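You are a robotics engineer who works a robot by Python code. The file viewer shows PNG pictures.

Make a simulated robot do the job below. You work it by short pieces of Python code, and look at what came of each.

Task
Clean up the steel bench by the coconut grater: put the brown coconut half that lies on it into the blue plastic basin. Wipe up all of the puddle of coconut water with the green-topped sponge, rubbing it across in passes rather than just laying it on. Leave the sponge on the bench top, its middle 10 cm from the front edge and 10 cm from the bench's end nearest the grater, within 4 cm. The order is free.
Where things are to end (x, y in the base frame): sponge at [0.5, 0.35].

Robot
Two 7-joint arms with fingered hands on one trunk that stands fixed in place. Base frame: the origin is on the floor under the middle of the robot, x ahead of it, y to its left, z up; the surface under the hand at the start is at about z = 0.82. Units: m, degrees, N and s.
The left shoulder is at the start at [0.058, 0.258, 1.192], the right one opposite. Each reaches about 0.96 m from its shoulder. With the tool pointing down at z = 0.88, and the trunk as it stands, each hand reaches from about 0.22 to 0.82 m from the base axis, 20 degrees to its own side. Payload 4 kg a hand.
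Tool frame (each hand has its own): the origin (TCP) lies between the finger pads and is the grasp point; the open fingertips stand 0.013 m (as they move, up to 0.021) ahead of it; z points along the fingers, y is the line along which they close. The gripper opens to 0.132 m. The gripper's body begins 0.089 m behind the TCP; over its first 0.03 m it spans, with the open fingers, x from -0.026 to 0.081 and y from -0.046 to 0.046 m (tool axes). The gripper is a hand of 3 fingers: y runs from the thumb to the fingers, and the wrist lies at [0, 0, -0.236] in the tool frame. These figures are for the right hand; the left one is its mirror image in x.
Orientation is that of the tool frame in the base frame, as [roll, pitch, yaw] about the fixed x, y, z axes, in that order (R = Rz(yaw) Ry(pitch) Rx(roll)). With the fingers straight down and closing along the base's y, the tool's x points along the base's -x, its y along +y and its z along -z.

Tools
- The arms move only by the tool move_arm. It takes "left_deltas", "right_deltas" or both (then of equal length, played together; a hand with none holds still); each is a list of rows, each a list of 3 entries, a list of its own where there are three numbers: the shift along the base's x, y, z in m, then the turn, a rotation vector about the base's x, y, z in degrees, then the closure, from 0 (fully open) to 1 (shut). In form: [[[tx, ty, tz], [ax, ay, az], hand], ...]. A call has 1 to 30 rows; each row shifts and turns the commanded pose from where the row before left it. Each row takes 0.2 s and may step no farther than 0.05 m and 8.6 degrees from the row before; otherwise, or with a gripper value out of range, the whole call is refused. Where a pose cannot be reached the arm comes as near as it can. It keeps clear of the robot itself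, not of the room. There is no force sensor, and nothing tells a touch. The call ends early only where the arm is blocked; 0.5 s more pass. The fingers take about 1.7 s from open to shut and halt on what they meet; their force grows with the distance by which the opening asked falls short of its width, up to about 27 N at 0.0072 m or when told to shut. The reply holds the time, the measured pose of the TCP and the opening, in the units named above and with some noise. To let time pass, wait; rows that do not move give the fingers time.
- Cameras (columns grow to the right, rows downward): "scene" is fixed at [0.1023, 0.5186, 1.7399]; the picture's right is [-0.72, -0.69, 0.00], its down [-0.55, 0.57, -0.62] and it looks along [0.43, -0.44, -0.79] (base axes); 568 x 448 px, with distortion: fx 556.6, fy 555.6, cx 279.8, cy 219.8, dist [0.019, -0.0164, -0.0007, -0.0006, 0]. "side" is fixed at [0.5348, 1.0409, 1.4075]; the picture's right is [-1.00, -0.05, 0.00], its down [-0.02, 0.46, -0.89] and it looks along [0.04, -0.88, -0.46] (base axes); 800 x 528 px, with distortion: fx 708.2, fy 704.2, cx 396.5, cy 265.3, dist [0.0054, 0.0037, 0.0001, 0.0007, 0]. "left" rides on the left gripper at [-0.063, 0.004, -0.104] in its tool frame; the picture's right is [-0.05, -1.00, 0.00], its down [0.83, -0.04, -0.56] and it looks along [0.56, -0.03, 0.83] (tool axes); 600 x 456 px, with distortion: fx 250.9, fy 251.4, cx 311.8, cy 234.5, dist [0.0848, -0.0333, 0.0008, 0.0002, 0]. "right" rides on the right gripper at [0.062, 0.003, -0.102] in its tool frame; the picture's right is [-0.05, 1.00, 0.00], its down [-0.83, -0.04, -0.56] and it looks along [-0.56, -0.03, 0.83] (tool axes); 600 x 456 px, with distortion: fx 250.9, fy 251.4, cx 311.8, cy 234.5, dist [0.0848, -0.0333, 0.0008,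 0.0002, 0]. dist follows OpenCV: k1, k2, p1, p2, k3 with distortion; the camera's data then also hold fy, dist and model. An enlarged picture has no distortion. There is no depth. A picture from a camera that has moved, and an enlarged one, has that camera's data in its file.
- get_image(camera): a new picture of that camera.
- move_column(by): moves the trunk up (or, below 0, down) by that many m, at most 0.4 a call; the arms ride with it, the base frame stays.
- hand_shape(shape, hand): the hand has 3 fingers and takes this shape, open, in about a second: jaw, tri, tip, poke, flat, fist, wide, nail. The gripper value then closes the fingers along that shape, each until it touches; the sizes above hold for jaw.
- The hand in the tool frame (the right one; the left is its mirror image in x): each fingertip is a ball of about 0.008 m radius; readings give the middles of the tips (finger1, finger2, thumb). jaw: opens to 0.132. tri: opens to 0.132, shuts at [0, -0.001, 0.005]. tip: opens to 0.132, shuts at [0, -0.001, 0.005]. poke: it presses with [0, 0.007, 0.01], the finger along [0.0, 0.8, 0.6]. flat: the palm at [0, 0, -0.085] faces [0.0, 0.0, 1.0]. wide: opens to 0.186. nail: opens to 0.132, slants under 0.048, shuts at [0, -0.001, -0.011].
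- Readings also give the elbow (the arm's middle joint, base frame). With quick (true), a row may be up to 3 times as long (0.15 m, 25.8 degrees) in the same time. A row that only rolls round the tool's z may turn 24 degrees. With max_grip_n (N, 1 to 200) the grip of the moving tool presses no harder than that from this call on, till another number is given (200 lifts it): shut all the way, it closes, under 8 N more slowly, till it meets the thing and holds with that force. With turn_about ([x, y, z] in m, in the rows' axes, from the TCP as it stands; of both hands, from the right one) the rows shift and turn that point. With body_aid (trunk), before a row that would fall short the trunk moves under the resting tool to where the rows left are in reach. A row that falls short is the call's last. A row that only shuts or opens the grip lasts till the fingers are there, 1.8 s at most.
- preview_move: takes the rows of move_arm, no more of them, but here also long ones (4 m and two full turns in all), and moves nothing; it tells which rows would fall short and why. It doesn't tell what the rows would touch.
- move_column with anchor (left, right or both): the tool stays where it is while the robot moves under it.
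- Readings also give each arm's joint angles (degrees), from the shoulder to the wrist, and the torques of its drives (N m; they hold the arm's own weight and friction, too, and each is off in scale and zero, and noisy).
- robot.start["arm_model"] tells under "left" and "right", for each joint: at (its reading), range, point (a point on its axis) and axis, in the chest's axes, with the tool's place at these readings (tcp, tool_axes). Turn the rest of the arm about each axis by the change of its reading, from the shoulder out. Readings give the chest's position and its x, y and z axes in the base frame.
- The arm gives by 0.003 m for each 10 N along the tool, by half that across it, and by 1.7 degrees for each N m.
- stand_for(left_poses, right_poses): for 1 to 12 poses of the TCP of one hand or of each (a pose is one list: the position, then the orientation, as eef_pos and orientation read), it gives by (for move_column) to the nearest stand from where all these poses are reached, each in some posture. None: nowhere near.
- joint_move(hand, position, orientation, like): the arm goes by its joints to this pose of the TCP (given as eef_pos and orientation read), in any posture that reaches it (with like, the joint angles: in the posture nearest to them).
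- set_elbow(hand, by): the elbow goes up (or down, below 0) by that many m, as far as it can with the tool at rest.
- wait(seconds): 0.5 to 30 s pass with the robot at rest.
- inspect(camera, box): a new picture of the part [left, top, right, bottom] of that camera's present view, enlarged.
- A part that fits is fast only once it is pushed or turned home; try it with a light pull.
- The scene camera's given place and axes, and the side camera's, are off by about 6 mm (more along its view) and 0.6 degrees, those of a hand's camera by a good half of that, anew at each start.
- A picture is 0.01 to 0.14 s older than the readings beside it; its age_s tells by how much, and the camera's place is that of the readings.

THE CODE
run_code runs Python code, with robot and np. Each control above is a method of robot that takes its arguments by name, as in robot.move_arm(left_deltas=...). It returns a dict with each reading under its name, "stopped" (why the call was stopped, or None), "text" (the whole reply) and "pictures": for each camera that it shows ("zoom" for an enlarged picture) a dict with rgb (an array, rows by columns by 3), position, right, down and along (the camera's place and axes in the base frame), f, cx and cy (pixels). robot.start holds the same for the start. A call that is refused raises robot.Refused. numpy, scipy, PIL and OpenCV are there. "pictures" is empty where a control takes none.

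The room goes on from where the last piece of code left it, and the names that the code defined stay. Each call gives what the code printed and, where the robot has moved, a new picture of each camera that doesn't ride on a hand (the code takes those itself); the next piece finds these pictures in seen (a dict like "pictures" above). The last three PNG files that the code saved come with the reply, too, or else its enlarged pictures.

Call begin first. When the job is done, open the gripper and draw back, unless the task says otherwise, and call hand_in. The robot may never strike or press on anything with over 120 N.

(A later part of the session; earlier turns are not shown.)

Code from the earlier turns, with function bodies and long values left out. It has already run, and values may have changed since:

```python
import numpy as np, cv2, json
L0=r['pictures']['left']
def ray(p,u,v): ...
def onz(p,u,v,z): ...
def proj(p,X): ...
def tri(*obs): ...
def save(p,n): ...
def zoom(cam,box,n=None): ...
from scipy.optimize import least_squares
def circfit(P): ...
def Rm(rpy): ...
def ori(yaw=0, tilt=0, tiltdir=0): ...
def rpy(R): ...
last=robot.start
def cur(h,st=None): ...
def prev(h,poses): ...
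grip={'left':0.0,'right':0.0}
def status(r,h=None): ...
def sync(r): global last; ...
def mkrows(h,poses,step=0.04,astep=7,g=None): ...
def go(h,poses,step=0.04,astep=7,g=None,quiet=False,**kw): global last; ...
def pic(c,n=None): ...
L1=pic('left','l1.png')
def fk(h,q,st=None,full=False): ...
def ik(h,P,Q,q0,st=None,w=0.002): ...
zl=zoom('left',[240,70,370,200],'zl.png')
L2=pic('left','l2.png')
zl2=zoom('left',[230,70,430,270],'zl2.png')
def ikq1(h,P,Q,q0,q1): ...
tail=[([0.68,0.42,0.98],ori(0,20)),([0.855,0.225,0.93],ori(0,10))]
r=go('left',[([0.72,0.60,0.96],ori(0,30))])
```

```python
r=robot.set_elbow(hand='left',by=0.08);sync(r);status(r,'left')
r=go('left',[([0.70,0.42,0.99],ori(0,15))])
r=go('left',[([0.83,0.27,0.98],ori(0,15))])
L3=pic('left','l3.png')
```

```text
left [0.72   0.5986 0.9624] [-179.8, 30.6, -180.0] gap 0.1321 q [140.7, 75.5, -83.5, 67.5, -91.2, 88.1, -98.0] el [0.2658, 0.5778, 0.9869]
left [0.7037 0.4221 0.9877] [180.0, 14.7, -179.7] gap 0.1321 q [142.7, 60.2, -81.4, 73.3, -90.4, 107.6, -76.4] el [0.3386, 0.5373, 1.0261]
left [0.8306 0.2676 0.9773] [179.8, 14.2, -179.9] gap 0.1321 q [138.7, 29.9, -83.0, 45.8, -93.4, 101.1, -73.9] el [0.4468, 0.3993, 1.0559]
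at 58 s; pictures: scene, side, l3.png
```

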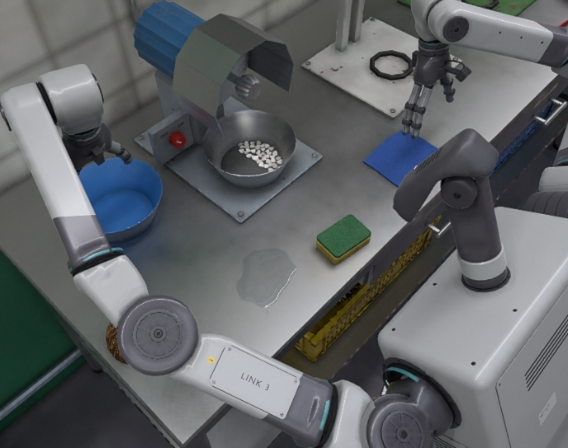

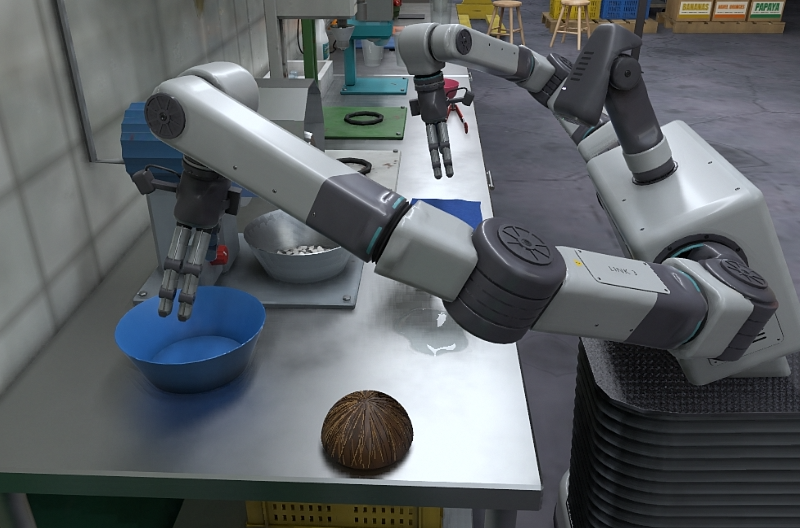

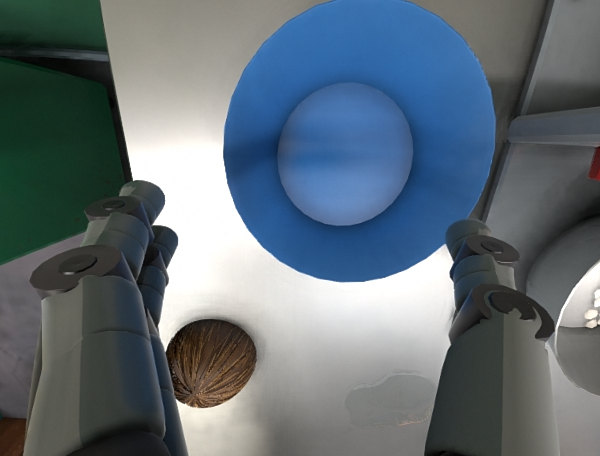

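```python
rim=[(223,155),(235,90),(270,35),(440,17),(480,65),(496,130),(483,195),(430,255),(350,282),(280,260),(238,210)]
for z in [0.88,0.885,0.89,0.895]: print(z,circfit([onz(L3,*q,z) for q in rim]))
bot=[(277,155),(295,108),(348,82),(398,105),(413,150),(395,202),(342,226),(295,205)]
print(circfit([onz(L3,*q,0.82) for q in bot]))
print('apex',tri((zl,281,274),(zl2,315,116),(L3,196,391)))
r=go('left',[([0.70,0.36,0.98],ori(0,10)),([0.60,0.377,0.95],ori(0,5))])
L4=pic('left','l4.png')
```

```text
0.88 (array([0.852 , 0.2305]), np.float64(0.1074), np.float64(0.0007))
0.885 (array([0.8523, 0.2314]), np.float64(0.1049), np.float64(0.0007))
0.89 (array([0.8526, 0.2323]), np.float64(0.1024), np.float64(0.0007))
0.895 (array([0.853 , 0.2333]), np.float64(0.0999), np.float64(0.0006))
(array([0.8522, 0.2323]), np.float64(0.0704), np.float64(0.0005))
apex (array([0.6002, 0.3802, 0.879 ]), [0.001, 0.0021, 0.0019])
left [0.6007 0.3792 0.9511] [179.9, 4.6, -179.9] gap 0.1321 q [136.4, 67.7, -77.6, 92.5, -83.1, 115.2, -63.0] el [0.3045, 0.5602, 1.0067]
at 60 s; pictures: scene, side, l4.png
```

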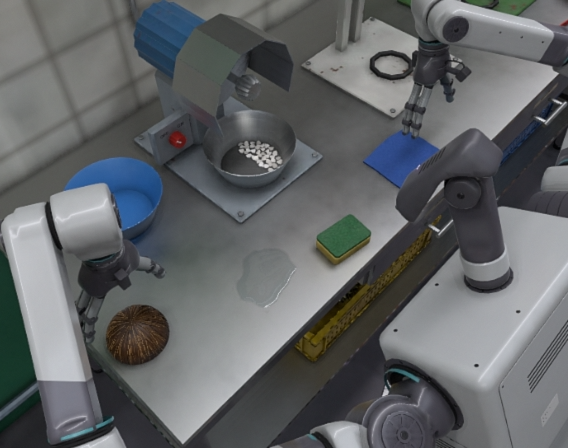

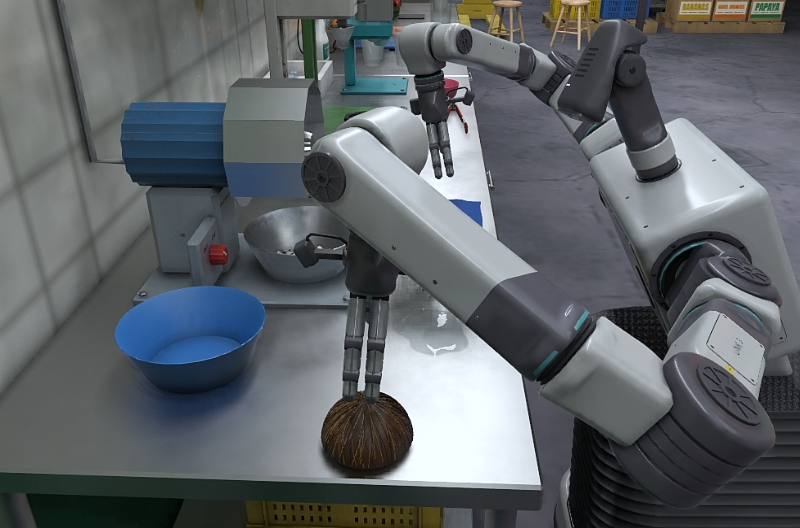

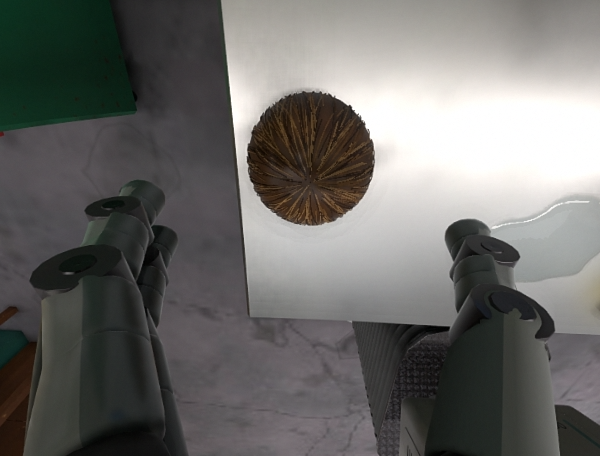

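```python
zl4=zoom('left',[220,80,400,240],'zl4.png')
def setg(h,g,**kw):
    global last
    r=robot.move_arm(**{h+'_deltas':[[[0,0,0],[0,0,0],float(g)]]},**kw);last=r;grip[h]=g
    print('g',g,'gap',r[h+'_finger_gap'],r[h+'_fingertips'],r[h+'_eef_pos'],r['stopped'])
    return r
for g in [0.07,0.14,0.3,0.5,0.6,0.0]: setg('left',g)
```

```text
g 0.07 gap 0.1215 [[-0.0125, 0.0692, 0.0054], [0.0113, 0.0691, 0.005], [-0.0006, -0.0699, 0.0048]] [0.6006, 0.3783, 0.9499] None
g 0.14 gap 0.111 [[-0.0117, 0.0636, 0.0061], [0.0113, 0.0644, 0.0062], [0.0002, -0.064, 0.0033]] [0.6005, 0.3784, 0.9501] None
g 0.3 gap 0.0916 [[-0.0131, 0.0536, 0.0061], [0.0122, 0.053, 0.0061], [-0.0001, -0.0527, 0.0035]] [0.6005, 0.3784, 0.9501] None
g 0.5 gap 0.065 [[-0.0129, 0.0398, 0.005], [0.0121, 0.0403, 0.0053], [-0.0005, -0.0407, 0.0053]] [0.6005, 0.3784, 0.9501] None
g 0.6 gap 0.0529 [[-0.0113, 0.0341, 0.0048], [0.0117, 0.0339, 0.0052], [-0.0002, -0.0363, 0.0037]] [0.6005, 0.3784, 0.9501] None
g 0.0 gap 0.1309 [[-0.0121, 0.0741, 0.0056], [0.0119, 0.0729, 0.0057], [-0.0001, -0.0753, 0.0035]] [0.6005, 0.3784, 0.9501] None
at 69 s; pictures: scene, side, zl4.png
```

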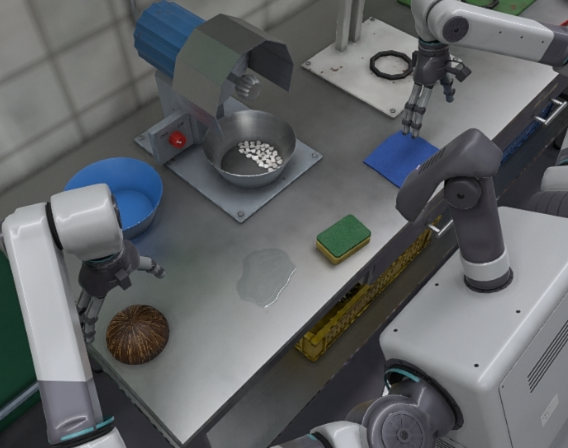

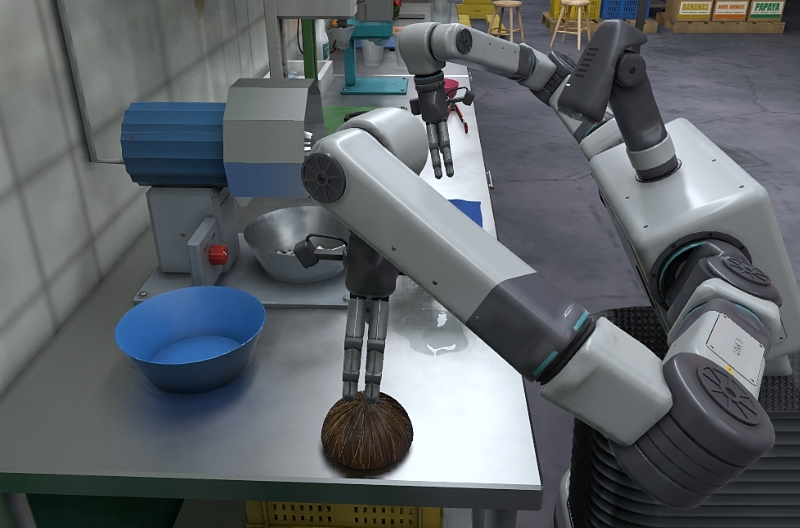

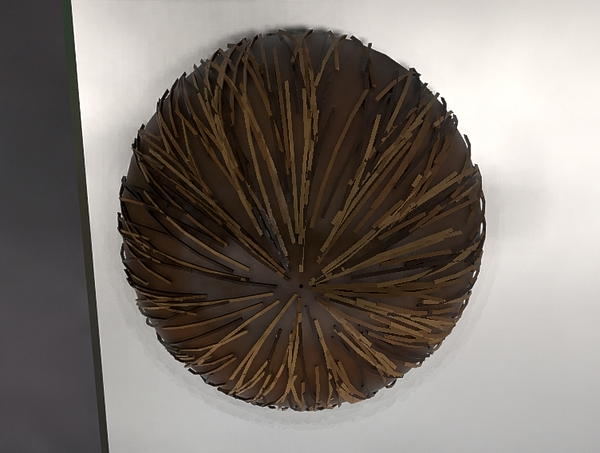

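```python
print('apex',tri((zl,281,274),(zl2,315,116),(L3,196,391),(zl4,301,286)), onz(zl4,301,286,0.875))
sil=[(121,230),(135,145),(185,75),(290,31),(400,65),(460,135),(484,225),(468,300),(410,372),(300,408),(200,375),(140,305)]
def fs(x,z):
    c=np.array([x[0],x[1],z]);out=[]
    for q in sil:
        o,r_=ray(zl4,*q);d=c-o;out.append(np.linalg.norm(d-(d@r_)*r_)-x[2])
    return out
for z in [0.815,0.82]:
    s=least_squares(fs,[0.6,0.38,0.057],args=(z,));print(z,s.x,np.round(s.fun,4))
print('corner',tri((L0,333,154),(L1,260,251),(L2,272,261),(L4,249,317)))
r=go('left',[([0.600,0.378,0.87],ori(0,4))],step=0.025)
L5=pic('left','l5.png')
```

```text
apex (array([0.5995, 0.3797, 0.879 ]), [0.001, 0.0017, 0.0026, 0.0024]) [0.5962 0.3783 0.875 ]
0.815 [0.5957 0.3781 0.0584] [-0.      0.0002  0.0003  0.0004 -0.0006 -0.0007  0.0004  0.0006  0.0001
 -0.0003 -0.0003  0.    ]
0.82 [0.5968 0.3781 0.0572] [-0.      0.0002  0.0002  0.0004 -0.0006 -0.0007  0.0004  0.0006  0.0001
 -0.0003 -0.0003  0.    ]
corner (array([0.4021, 0.4475, 0.8265]), [0.0006, 0.0023, 0.0011, 0.0013])
left [0.6015 0.3789 0.8709] [-179.9, 3.5, -179.9] gap 0.1312 q [128.4, 72.4, -79.3, 98.8, -84.9, 107.1, -62.5] el [0.2909, 0.5715, 0.9777]
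at 70 s; pictures: scene, side, l5.png
```

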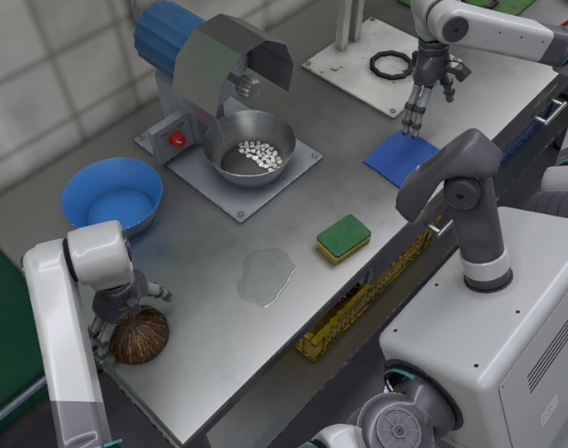

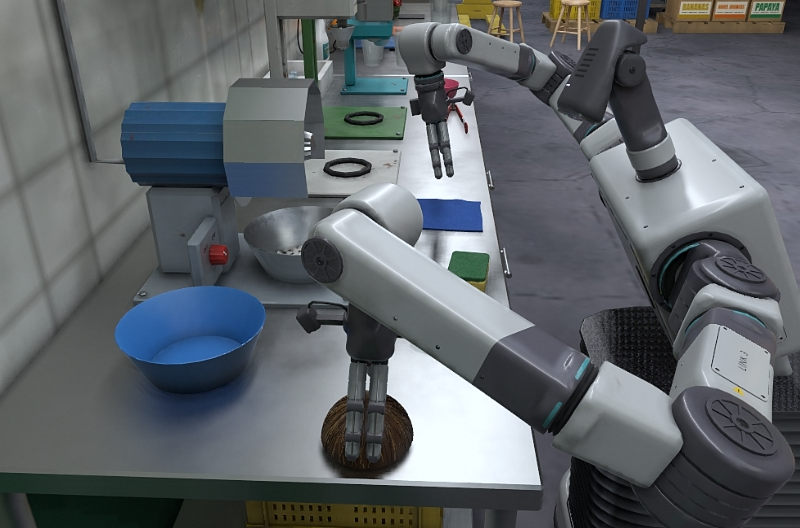

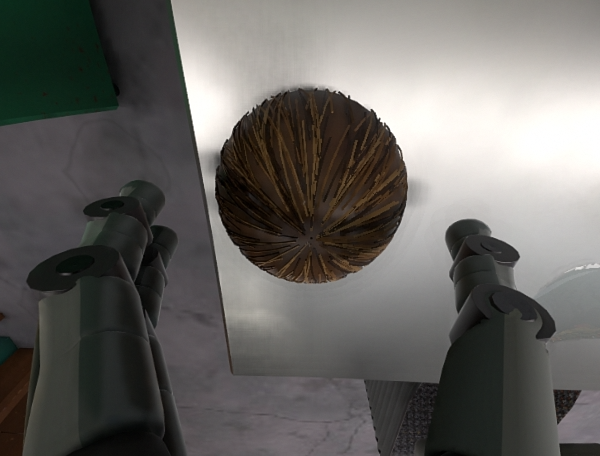

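```python
sil5=[(216,190),(228,138),(262,103),(312,89),(365,105),(397,145),(407,195),(393,238),(355,272),(310,283),(265,270),(230,235)]
def fs5(x,z):
    c=np.array([x[0],x[1],z]);out=[]
    for q in sil5:
        o,r_=ray(L5,*q);d=c-o;out.append(np.linalg.norm(d-(d@r_)*r_)-x[2])
    return out
for z in [0.815,0.82,0.825]:
    s=least_squares(fs5,[0.6,0.38,0.057],args=(z,));print(z,s.x)
print('apex',tri((zl4,301,286),(L5,310,238),(zl2,315,116)))
for z in [0.846,0.840,0.837,0.835,0.833,0.831]:
    r=go('left',[([0.598,0.377,z],ori(0,3))],step=0.015,quiet=True)
    print(z,r['left_eef_pos'],r['left_orientation'],r['left_fingertips'],r['left_joint torques'])
```

```text
0.815 [0.5963 0.3784 0.0604]
0.82 [0.5982 0.3785 0.0586]
0.825 [0.6001 0.3787 0.0567]
apex (array([0.5996, 0.3788, 0.8815]), [0.0014, 0.001, 0.0009])
0.846 [0.5988, 0.3772, 0.845] [179.8, 2.5, -179.9] [[-0.0121, 0.0741, 0.0056], [0.0119, 0.0729, 0.0057], [-0.0001, -0.0753, 0.0035]] [15.07, -2.65, 8.91, -0.25, 0.86, -0.02, 0.07]
0.84 [0.5994, 0.3771, 0.8391] [179.8, 2.5, -179.9] [[-0.0121, 0.0741, 0.0056], [0.0119, 0.0729, 0.0057], [-0.0001, -0.0753, 0.0035]] [16.2, -1.53, 9.12, 0.4, 0.87, 0.12, -0.07]
0.837 [0.599, 0.378, 0.8371] [179.8, 2.5, -179.9] [[-0.0121, 0.0741, 0.0056], [0.0119, 0.0729, 0.0057], [-0.0001, -0.0753, 0.0035]] [14.51, -1.52, 8.78, 0.43, 0.83, -0.02, -0.08]
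0.835 [0.5989, 0.3777, 0.8351] [179.8, 2.5, -179.9] [[-0.0121, 0.0741, 0.0056], [0.0119, 0.0729, 0.0057], [-0.0001, -0.0753, 0.0035]] [14.82, -0.96, 9.09, 0.3, 0.77, -0.01, -0.04]
0.833 [0.5997, 0.3762, 0.8317] [179.8, 2.5, -179.9] [[-0.0121, 0.0741, 0.0056], [0.0119, 0.0729, 0.0057], [-0.0001, -0.0753, 0.0035]] [15.07, -1.82, 9.58, 0.05, 0.7, 0.0, 0.02]
0.831 [0.5986, 0.377, 0.8313] [179.9, 2.6, -179.9] [[-0.0121, 0.0741, 0.0056], [0.0119, 0.0729, 0.0057], [-0.0001, -0.0753, 0.0035]] [13.32, -0.99, 7.82, 0.71, 0.63, 0.11, -0.01]
at 74 s; pictures: scene, side
```

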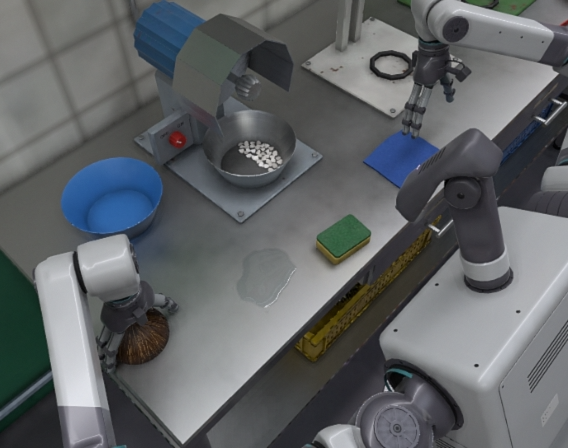

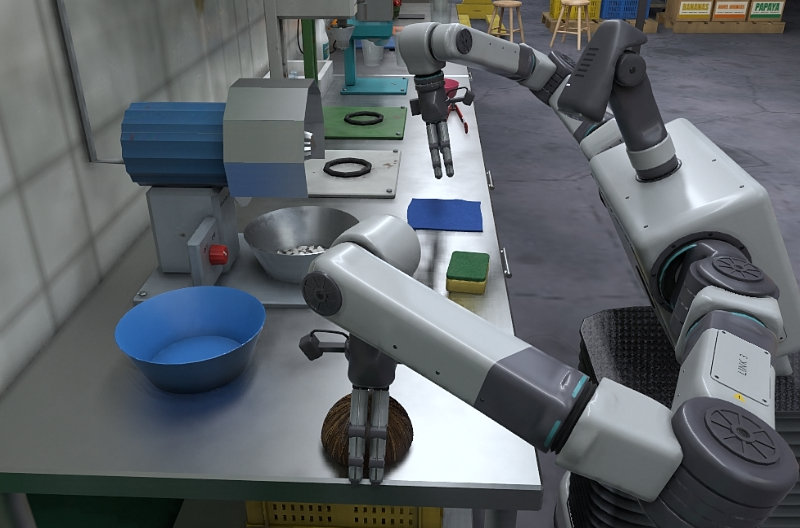

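```python
r=go('left',[([0.598,0.377,0.829],ori(0,3))],step=0.015,quiet=True)
print(r['left_eef_pos'],r['left_orientation'],r['left_fingertips'],r['left_joint torques'])
zoom('side',[305,420,435,505],'a.png');zoom('scene',[85,285,205,380],'b.png');L6=pic('left','c.png')
```

```text
[0.5979, 0.3775, 0.831] [179.9, 2.8, -180.0] [[-0.0121, 0.0741, 0.0056], [0.0119, 0.0729, 0.0057], [0.0, -0.0758, 0.0037]] [11.96, -0.42, 6.65, 1.17, 0.65, 0.18, -0.06]
at 74 s; pictures: scene, side, a.png, b.png, c.png
```

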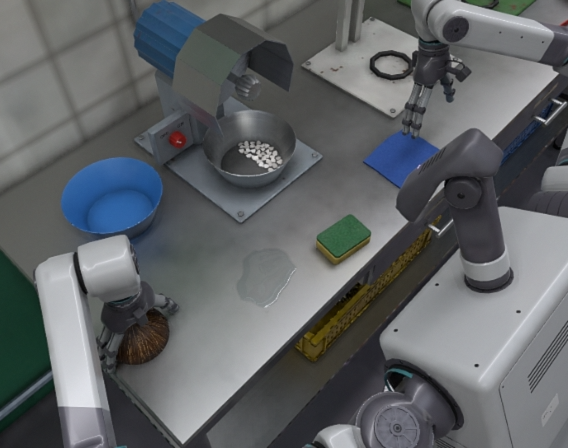

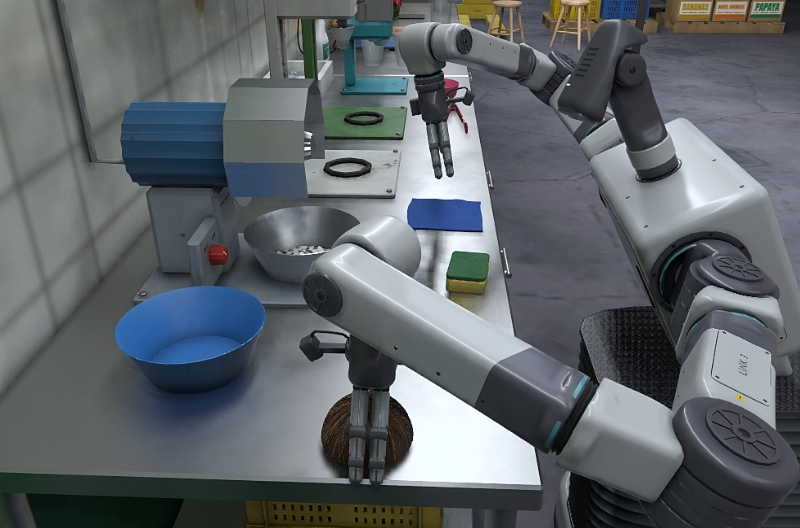

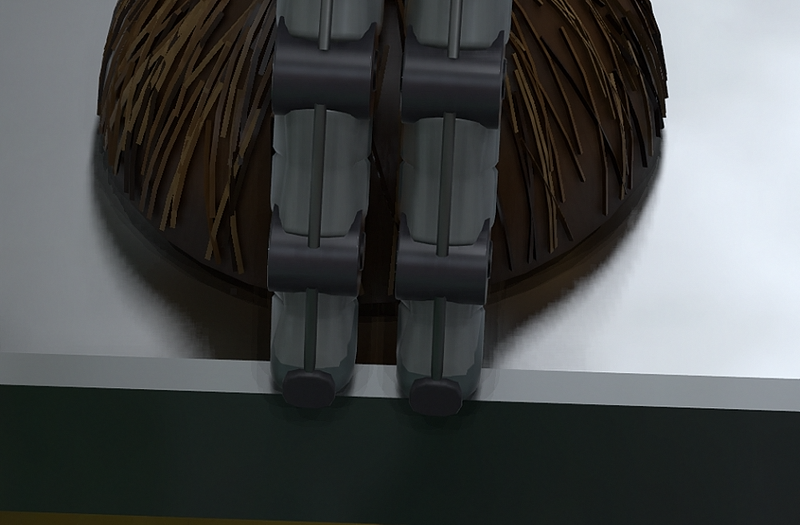

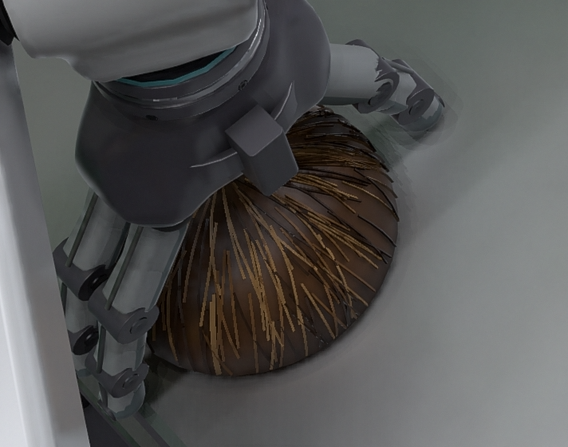

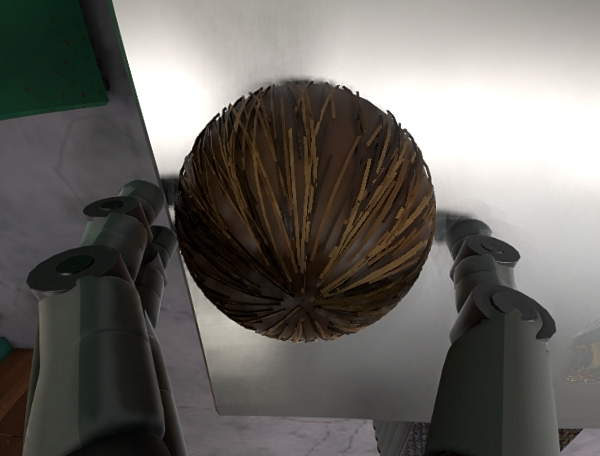

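```python
r=go('left',[([0.598,0.378,0.8345],ori(0,3))])
setg('left',0.09,max_grip_n=16)
setg('left',1.0,max_grip_n=16)
r=go('left',[([0.598,0.376,0.86],ori(0,3))],step=0.007)
print(r['left_fingertips'])
zoom('side',[285,360,445,505],'a.png');L6=pic('left','c.png')
```

```text
left [0.5975 0.3785 0.8337] [180.0, 2.6, -179.8] gap 0.1308 q [124.7, 73.8, -80.1, 101.0, -86.1, 103.8, -62.1] el [0.2814, 0.5754, 0.9694]
g 0.09 gap 0.12 [[-0.0115, 0.0664, 0.0064], [0.0127, 0.0676, 0.006], [0.0001, -0.0676, 0.0052]] [0.5975, 0.3781, 0.8341] None
g 1.0 gap 0.0977 [[-0.0118, 0.0578, 0.0055], [0.0123, 0.0537, 0.0061], [-0.0004, -0.0586, 0.0038]] [0.5987, 0.3774, 0.8352] None
left [0.5985 0.3769 0.8609] [179.9, 2.5, -180.0] gap 0.0923 q [132.9, 72.8, -84.6, 99.5, -83.5, 106.3, -62.1] el [0.2853, 0.5738, 0.9775]
[[-0.0119, 0.0556, 0.0059], [0.0129, 0.0518, 0.0049], [-0.0001, -0.0568, 0.0038]]
at 79 s; pictures: scene, side, a.png, c.png
```

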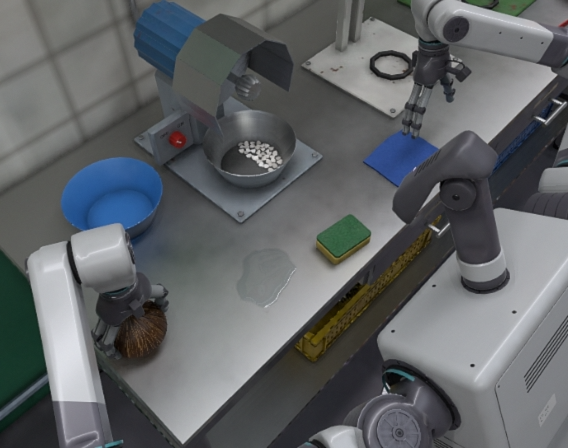

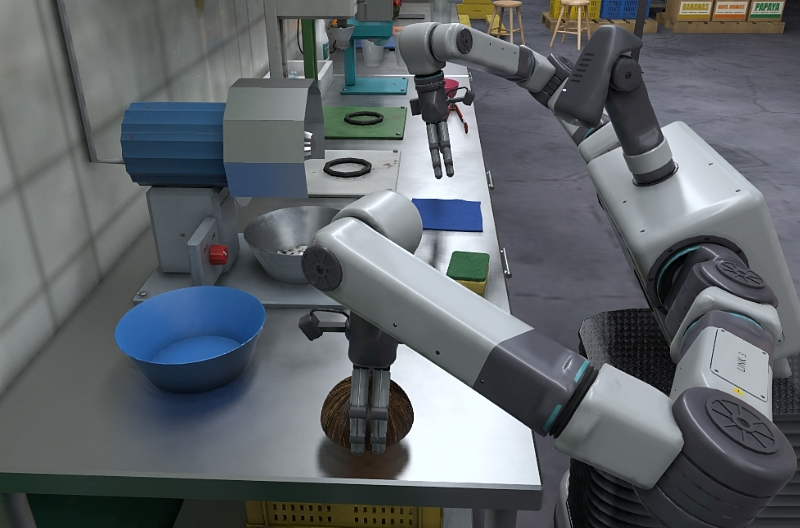

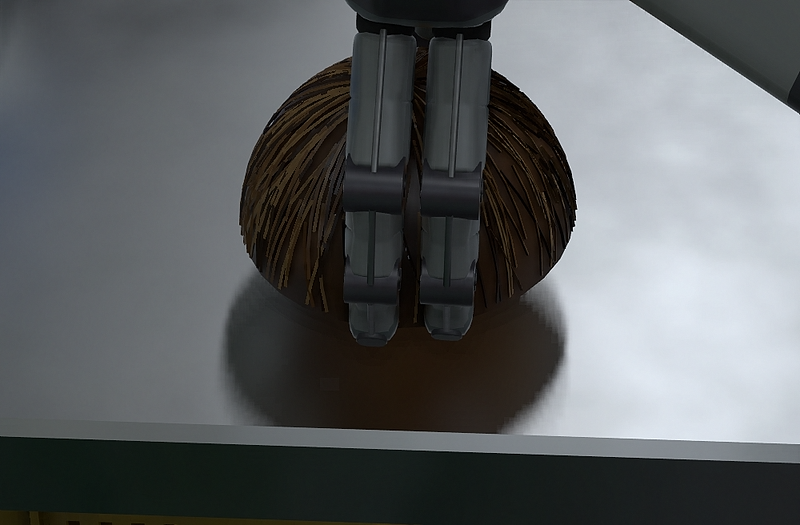

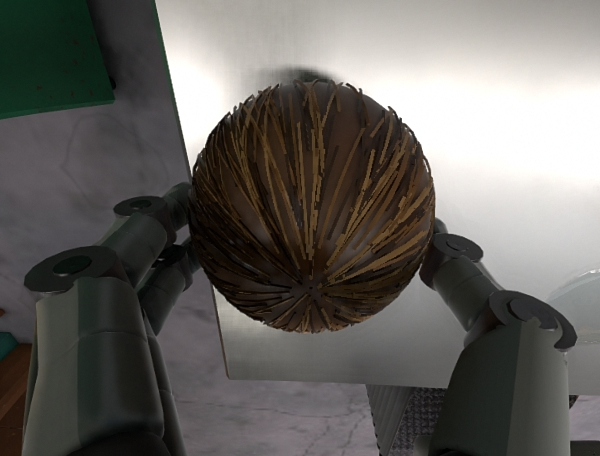

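```python
r=robot.wait(seconds=1.5);last=r;print(r['left_finger_gap'],r['left_fingertips'])
L7=pic('left','c.png')
def sph(p,sil,rad=0.057):
    def f(x):
        out=[]
        for q in sil:
            o,r_=ray(p,*q);d=x-o;out.append(np.linalg.norm(d-(d@r_)*r_)-rad)
        return out
    o,r_=ray(p,*np.mean(sil,0));s=least_squares(f,o+r_*0.13);return s.x,np.round(s.fun,4)
print(sph(L7,[(190,200),(195,250),(225,303),(265,326),(315,332),(365,320),(410,282),(433,230),(433,185)]))
za=zoom('side',[285,360,445,505],'a.png');zb=zoom('scene',[85,285,205,380],'b.png')
```

```text
0.0923 [[-0.0119, 0.0556, 0.0059], [0.0129, 0.0518, 0.0049], [-0.0001, -0.0568, 0.0038]]
(array([0.5975, 0.3779, 0.8497]), array([-0.0007, -0.0002,  0.0012,  0.0004, -0.0007, -0.0004, -0.0003,
        0.0002,  0.0004]))
at 80 s; pictures: scene, side, c.png, a.png, b.png
```

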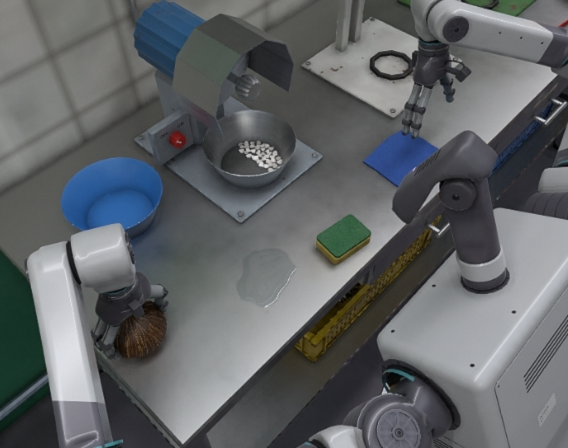

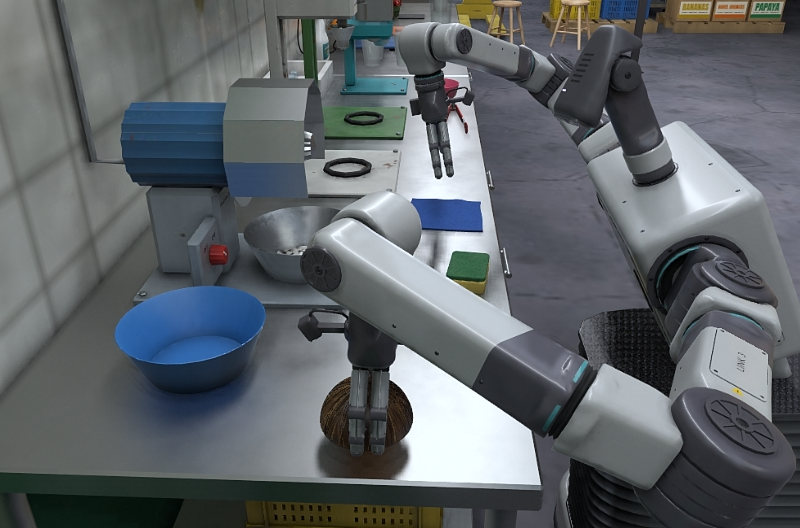

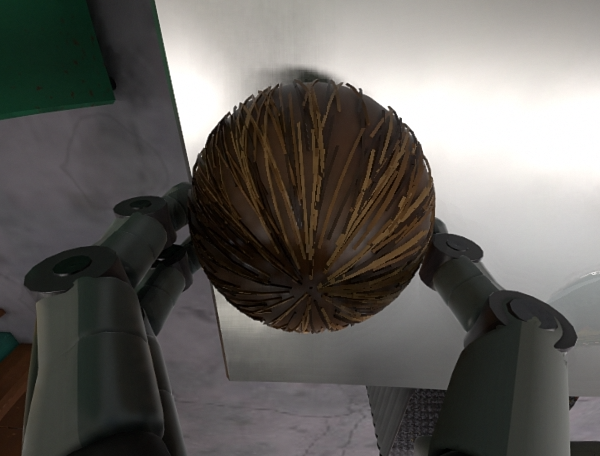

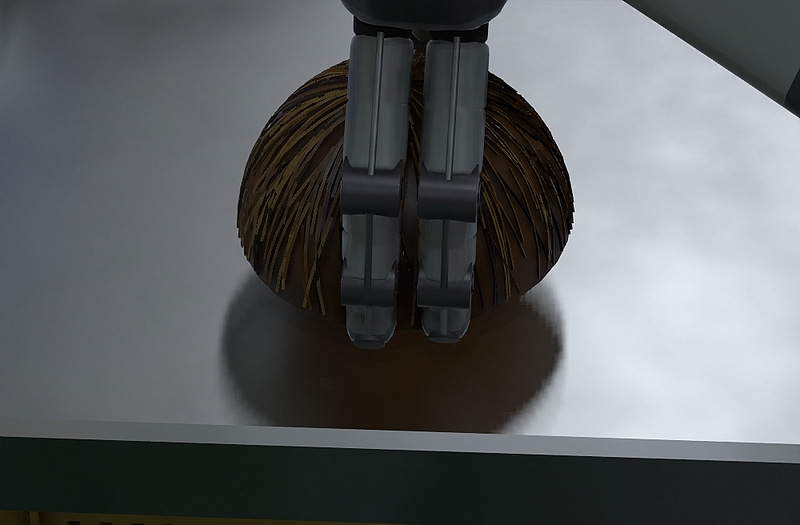

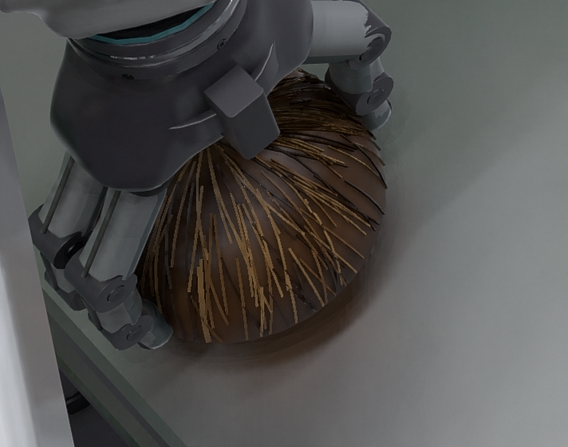

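```python
for t in [3,6,8]:
    print(t,prev('left',[([0.61,0.36,0.93],ori(0,4)),([0.72,0.30,0.935],ori(0,t)),([0.853,0.231,0.93],ori(0,t)),([0.853,0.231,0.84],ori(0,t))]).split('\n')[0])
r=go('left',[([0.62,0.35,0.935],ori(0,4))],step=0.02)
r=go('left',[([0.74,0.29,0.935],ori(0,8))],step=0.025)
r=go('left',[([0.852,0.231,0.93],ori(0,8))],step=0.025)
L8=pic('left','c.png');za=zoom('side',[90,220,310,410],'a.png')
```

```text
3 every row is in reach
6 every row is in reach
8 every row is in reach
left [0.6197 0.3528 0.9351] [-180.0, 3.7, -179.9] gap 0.0928 q [137.2, 63.5, -80.5, 91.0, -82.2, 113.0, -60.3] el [0.3283, 0.5518, 1.0062]
left [0.7406 0.2926 0.9338] [179.8, 7.7, -180.0] gap 0.0927 q [134.5, 44.6, -81.7, 69.5, -89.2, 106.2, -64.5] el [0.4117, 0.4739, 1.0287]
left [0.8525 0.2316 0.9293] [179.7, 7.6, -179.9] gap 0.092 q [134.5, 18.3, -83.9, 29.6, -93.8, 102.1, -78.6] el [0.475, 0.3354, 1.0486]
at 85 s; pictures: scene, side, c.png, a.png
```

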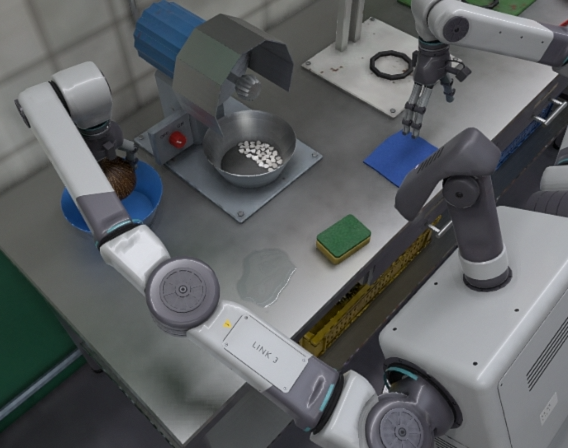

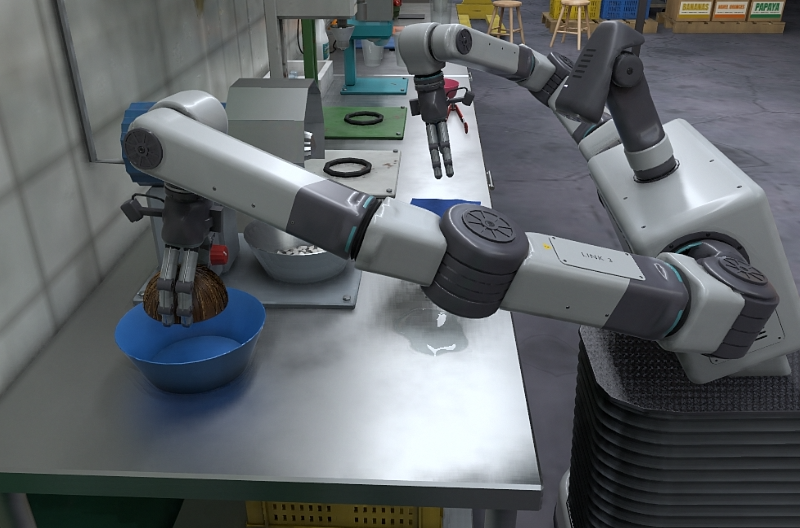

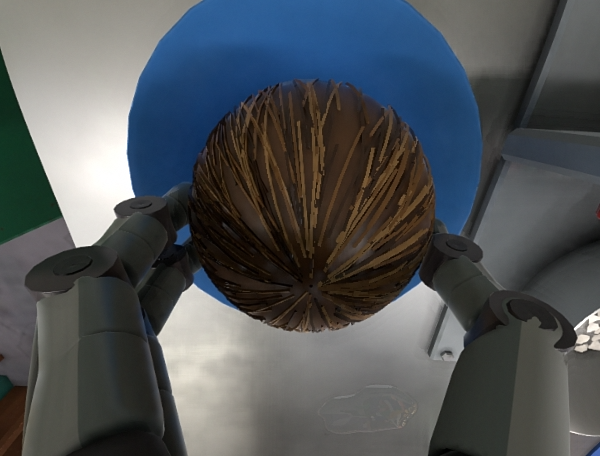

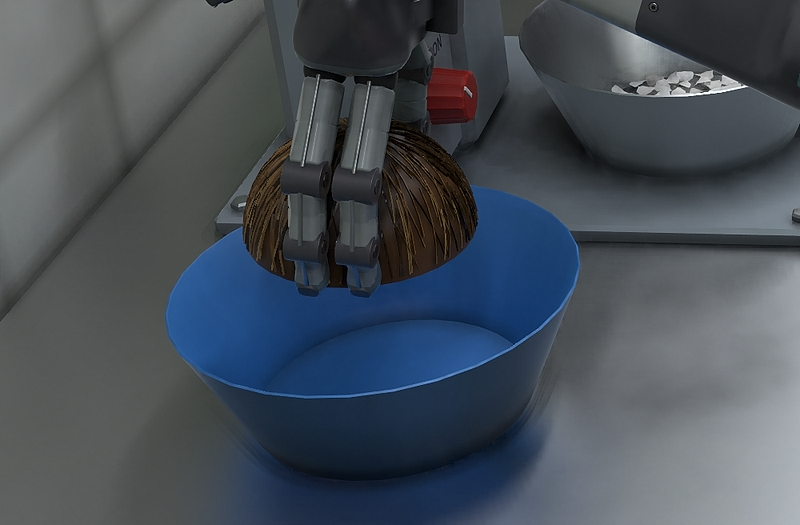

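```python
print(circfit([onz(L8,*q,0.89) for q in [(135,195),(127,130),(140,72),(200,2),(408,1),(460,65),(483,140),(475,200),(410,290),(200,290)]]))
r=go('left',[([0.852,0.232,0.87],ori(0,5))],step=0.015)
r=go('left',[([0.852,0.232,0.841],ori(0,4))],step=0.008)
print(r['left_joint torques'],r['left_fingertips'])
L9=pic('left','c.png');za=zoom('side',[90,220,310,410],'a.png')
```

```text
(array([0.8491, 0.2355]), np.float64(0.1046), np.float64(0.0005))
left [0.8527 0.2322 0.8694] [179.9, 4.7, -180.0] gap 0.092 q [129.5, 20.3, -84.2, 32.9, -93.3, 100.0, -77.3] el [0.4823, 0.3465, 1.0191]
left [0.8516 0.2344 0.8407] [179.8, 3.6, -179.9] gap 0.0919 q [127.1, 21.1, -84.5, 34.4, -93.4, 98.6, -76.7] el [0.4831, 0.3534, 1.0049]
[29.41, -0.49, 6.21, 1.0, 1.01, -0.03, -0.01] [[-0.0119, 0.0556, 0.0059], [0.0129, 0.0518, 0.0049], [-0.0001, -0.0568, 0.0038]]
at 89 s; pictures: scene, side, c.png, a.png
```

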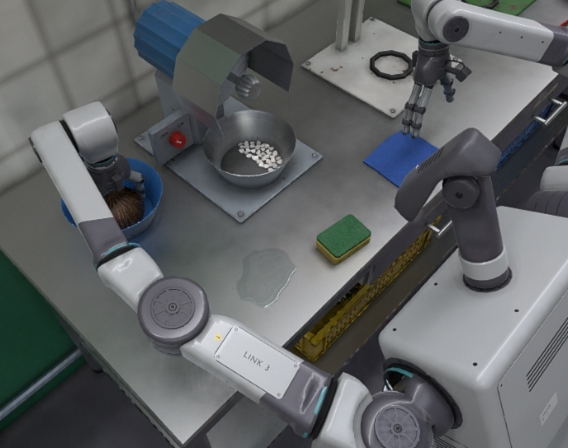

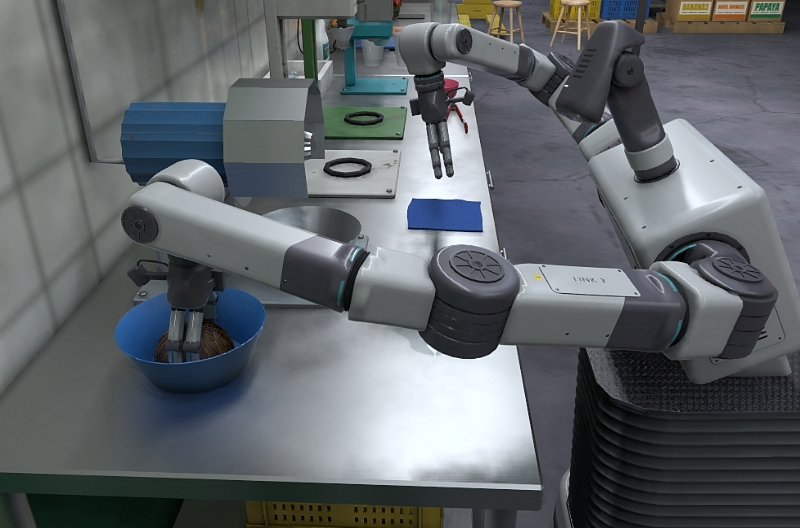

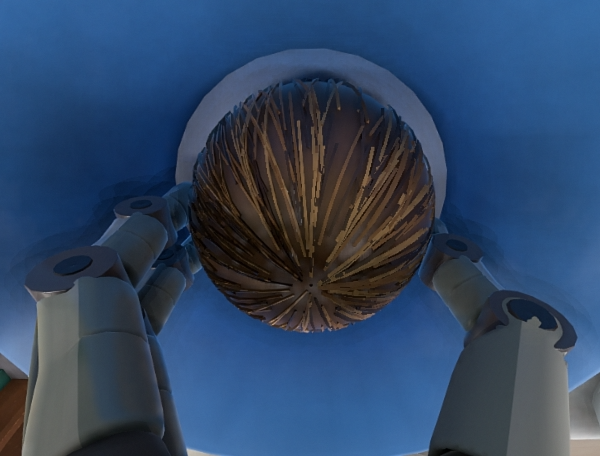

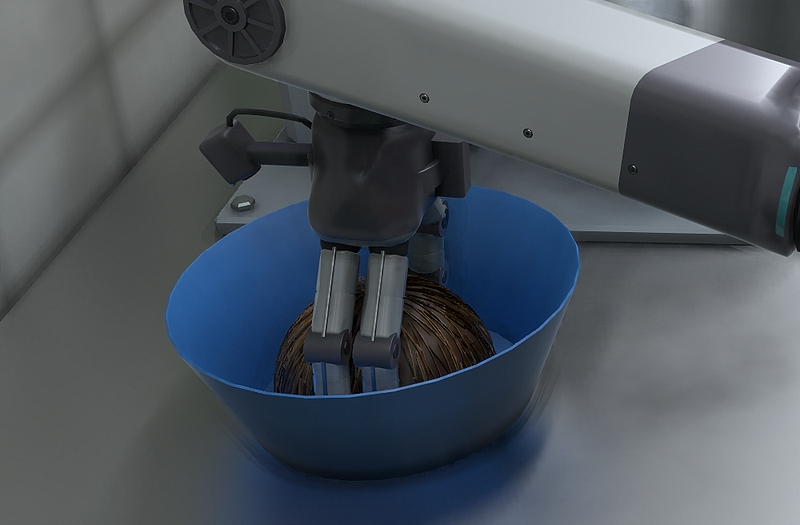

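```python
r=go('left',[([0.852,0.231,0.839],ori(0,4))],step=0.008)
setg('left',0.12)
L9=pic('left','a.png')
r=go('left',[([0.852,0.231,0.86],ori(0,4))],step=0.007)
L9=pic('left','b.png')
r=go('left',[([0.845,0.235,0.96],ori(0,10))],step=0.025)
L9=pic('left','c.png')
```

```text
left [0.8524 0.2328 0.8409] [179.9, 3.6, -180.0] gap 0.0919 q [127.0, 21.1, -84.5, 34.5, -93.4, 98.5, -76.5] el [0.4819, 0.3505, 1.0057]
g 0.12 gap 0.114 [[-0.0121, 0.066, 0.006], [0.0121, 0.0653, 0.0058], [0.0003, -0.0593, 0.0048]] [0.8522, 0.2309, 0.8439] None
left [0.8523 0.2333 0.862 ] [179.9, 3.8, -180.0] gap 0.1187 q [128.8, 19.6, -84.4, 31.5, -93.4, 100.1, -78.0] el [0.4842, 0.3403, 1.0125]
left [0.8452 0.237  0.9595] [-180.0, 9.4, -179.8] gap 0.1155 q [136.7, 20.4, -83.1, 32.3, -93.8, 103.1, -77.9] el [0.4686, 0.3476, 1.0571]
at 96 s; pictures: scene, side, a.png, b.png, c.png
```

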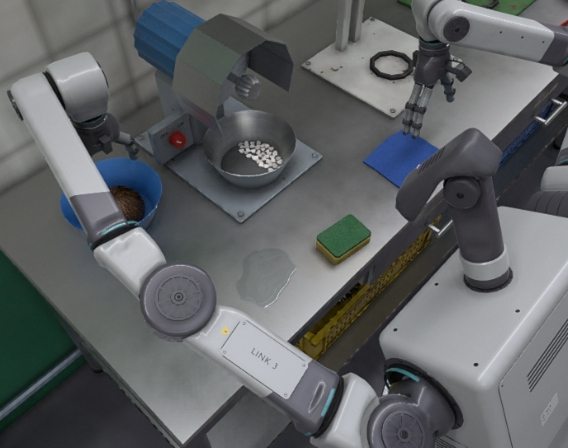

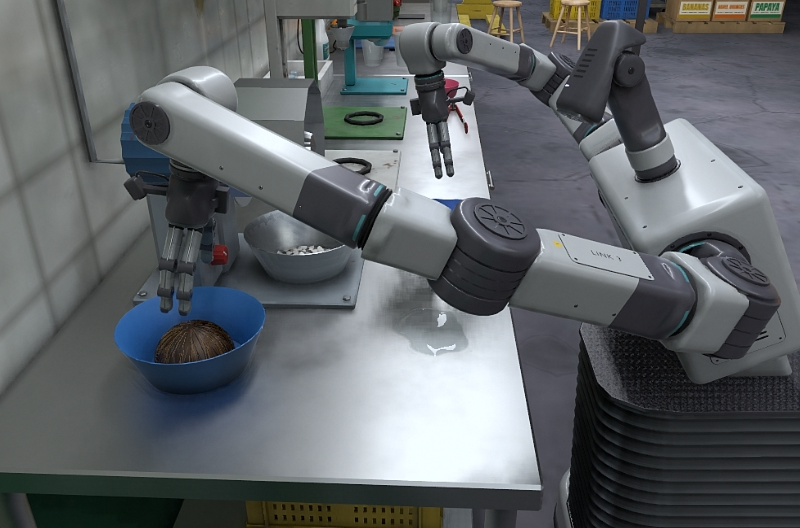

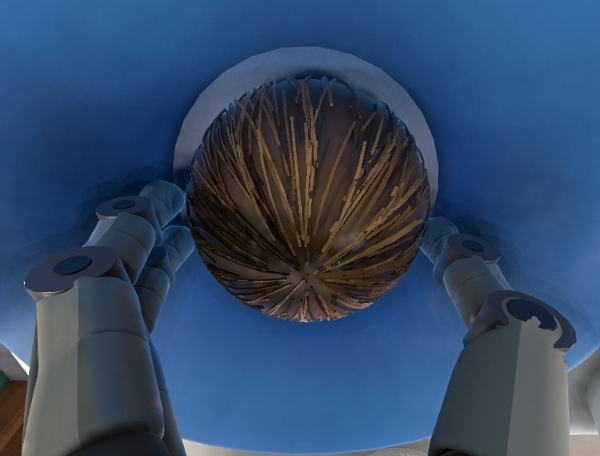

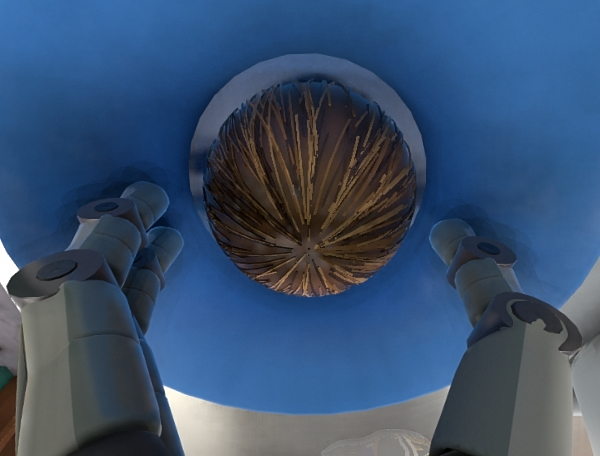

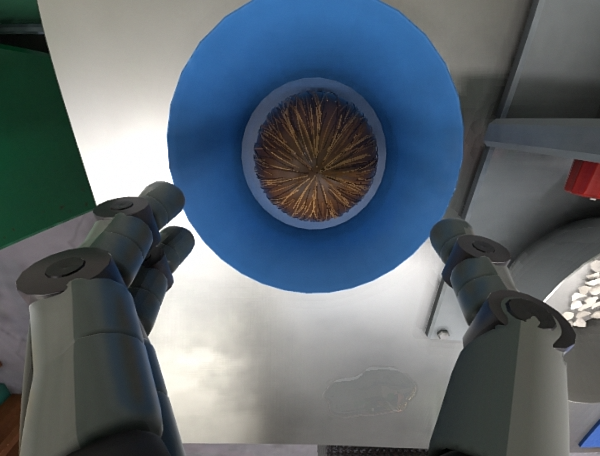

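```python
r=go('left',[([0.72,0.27,0.98],ori(0,10)),([0.63,0.22,0.98],ori(0,5))],g=0.0)
r=robot.move_column(by=0.2,anchor='left');sync(r);print(r['text'])
```

```text
left [0.6316 0.2211 0.9783] [179.7, 5.0, -179.8] gap 0.1313 q [144.8, 46.8, -86.5, 86.9, -75.4, 110.2, -46.6] el [0.3869, 0.4836, 1.063]
clock: 101.5
left_eef_pos: [0.631, 0.221, 0.9777]
left_orientation: [179.8, 4.5, -179.8]
left_finger_gap: 0.1313
left_shape: jaw
left_fingertips: [[-0.0121, 0.0746, 0.0058], [0.0129, 0.0742, 0.0051], [-0.0001, -0.075, 0.004]]
left_joint angles: [110.3, 42.6, -103.5, 79.8, -83.5, 82.6, -53.7]
left_joint torques: [23.54, -1.16, 9.27, -0.61, 0.75, 0.09, -0.02]
left_elbow: [0.3238, 0.4627, 1.236]
right_eef_pos: [0.5087, -0.3614, 1.1214]
right_orientation: [-180.0, -11.0, 179.9]
right_finger_gap: 0.1321
right_shape: jaw
right_fingertips: [[0.0121, 0.075, 0.0051], [-0.0119, 0.0738, 0.0055], [-0.0001, -0.0745, 0.0037]]
right_joint angles: [114.2, 63.2, -82.9, 106.1, 111.8, -115.6, -41.2]
right_joint torques: [19.83, -5.42, 11.33, -3.91, -0.4, -0.26, -0.03]
right_elbow: [0.2327, -0.5496, 1.2443]
trunk travel left (down, up): [-0.225, 0.237]
chest position: [0.0248, -0.0003, 1.1947]
chest axes: [[0.9886, 0.0001, -0.1508], [0.0, 1.0, 0.0005], [0.1508, -0.0004, 0.9886]]
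at 102 s; pictures: scene, side
```

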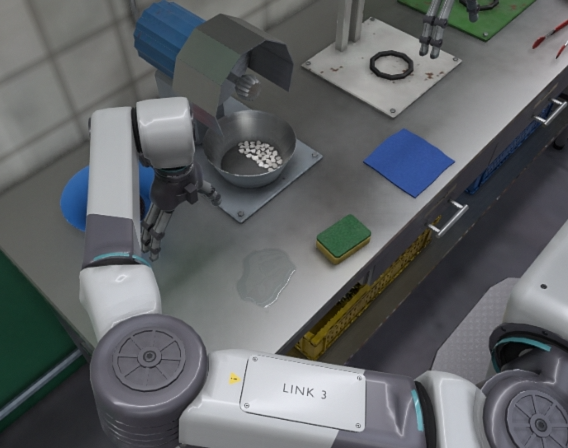

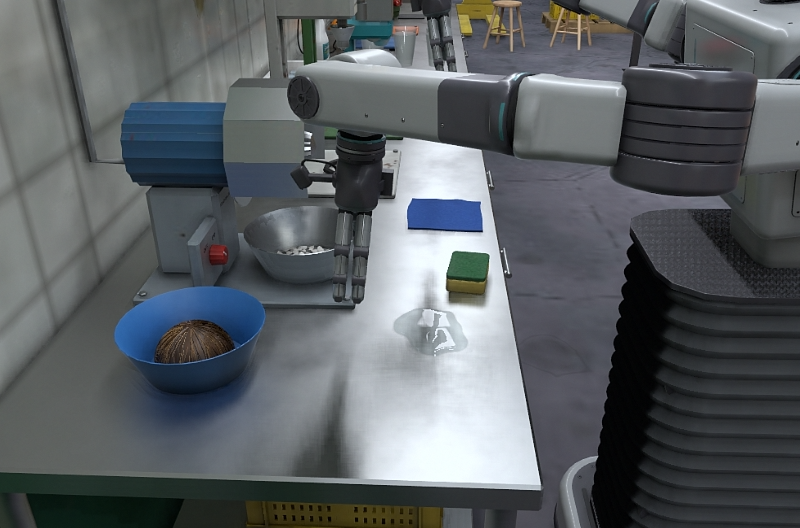

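```python
r=go('left',[([0.54,0.13,0.97],ori(0,0))])
P1=pic('left','a.png')
Pz=zoom('left',[200,60,430,290],'b.png')
print(prev('left',[([0.50,0.05,0.97],ori(81)),([0.47,-0.035,0.95],ori(81)),([0.47,-0.035,0.84],ori(81)),([0.58,0.03,0.84],ori(90)),([0.58,0.25,0.84],ori(90)),([0.48,0.25,0.84],ori(90)),([0.5,0.35,0.84],ori(90))]))
r=go('left',[([0.49,0.04,0.97],ori(81)),([0.47,-0.035,0.95],ori(81))])
P2=pic('left','c.png')
```

```text
left [0.5405 0.1308 0.9694] [180.0, 0.2, 179.8] gap 0.1313 q [111.0, 38.8, -103.8, 93.2, -80.8, 83.5, -37.6] el [0.3395, 0.4469, 1.2438]
every row is in reach
left fingertips at the last pose, as now bent (base frame): [[0.426, 0.361, 0.836], [0.426, 0.337, 0.836], [0.575, 0.349, 0.837]]
left [ 0.471  -0.0354  0.9538] [-179.9, 0.4, -99.3] gap 0.1313 q [111.7, 16.2, -105.2, 91.5, -77.6, 78.7, 63.1] el [0.3876, 0.3238, 1.259]
at 107 s; pictures: scene, side, a.png, b.png, c.png
```

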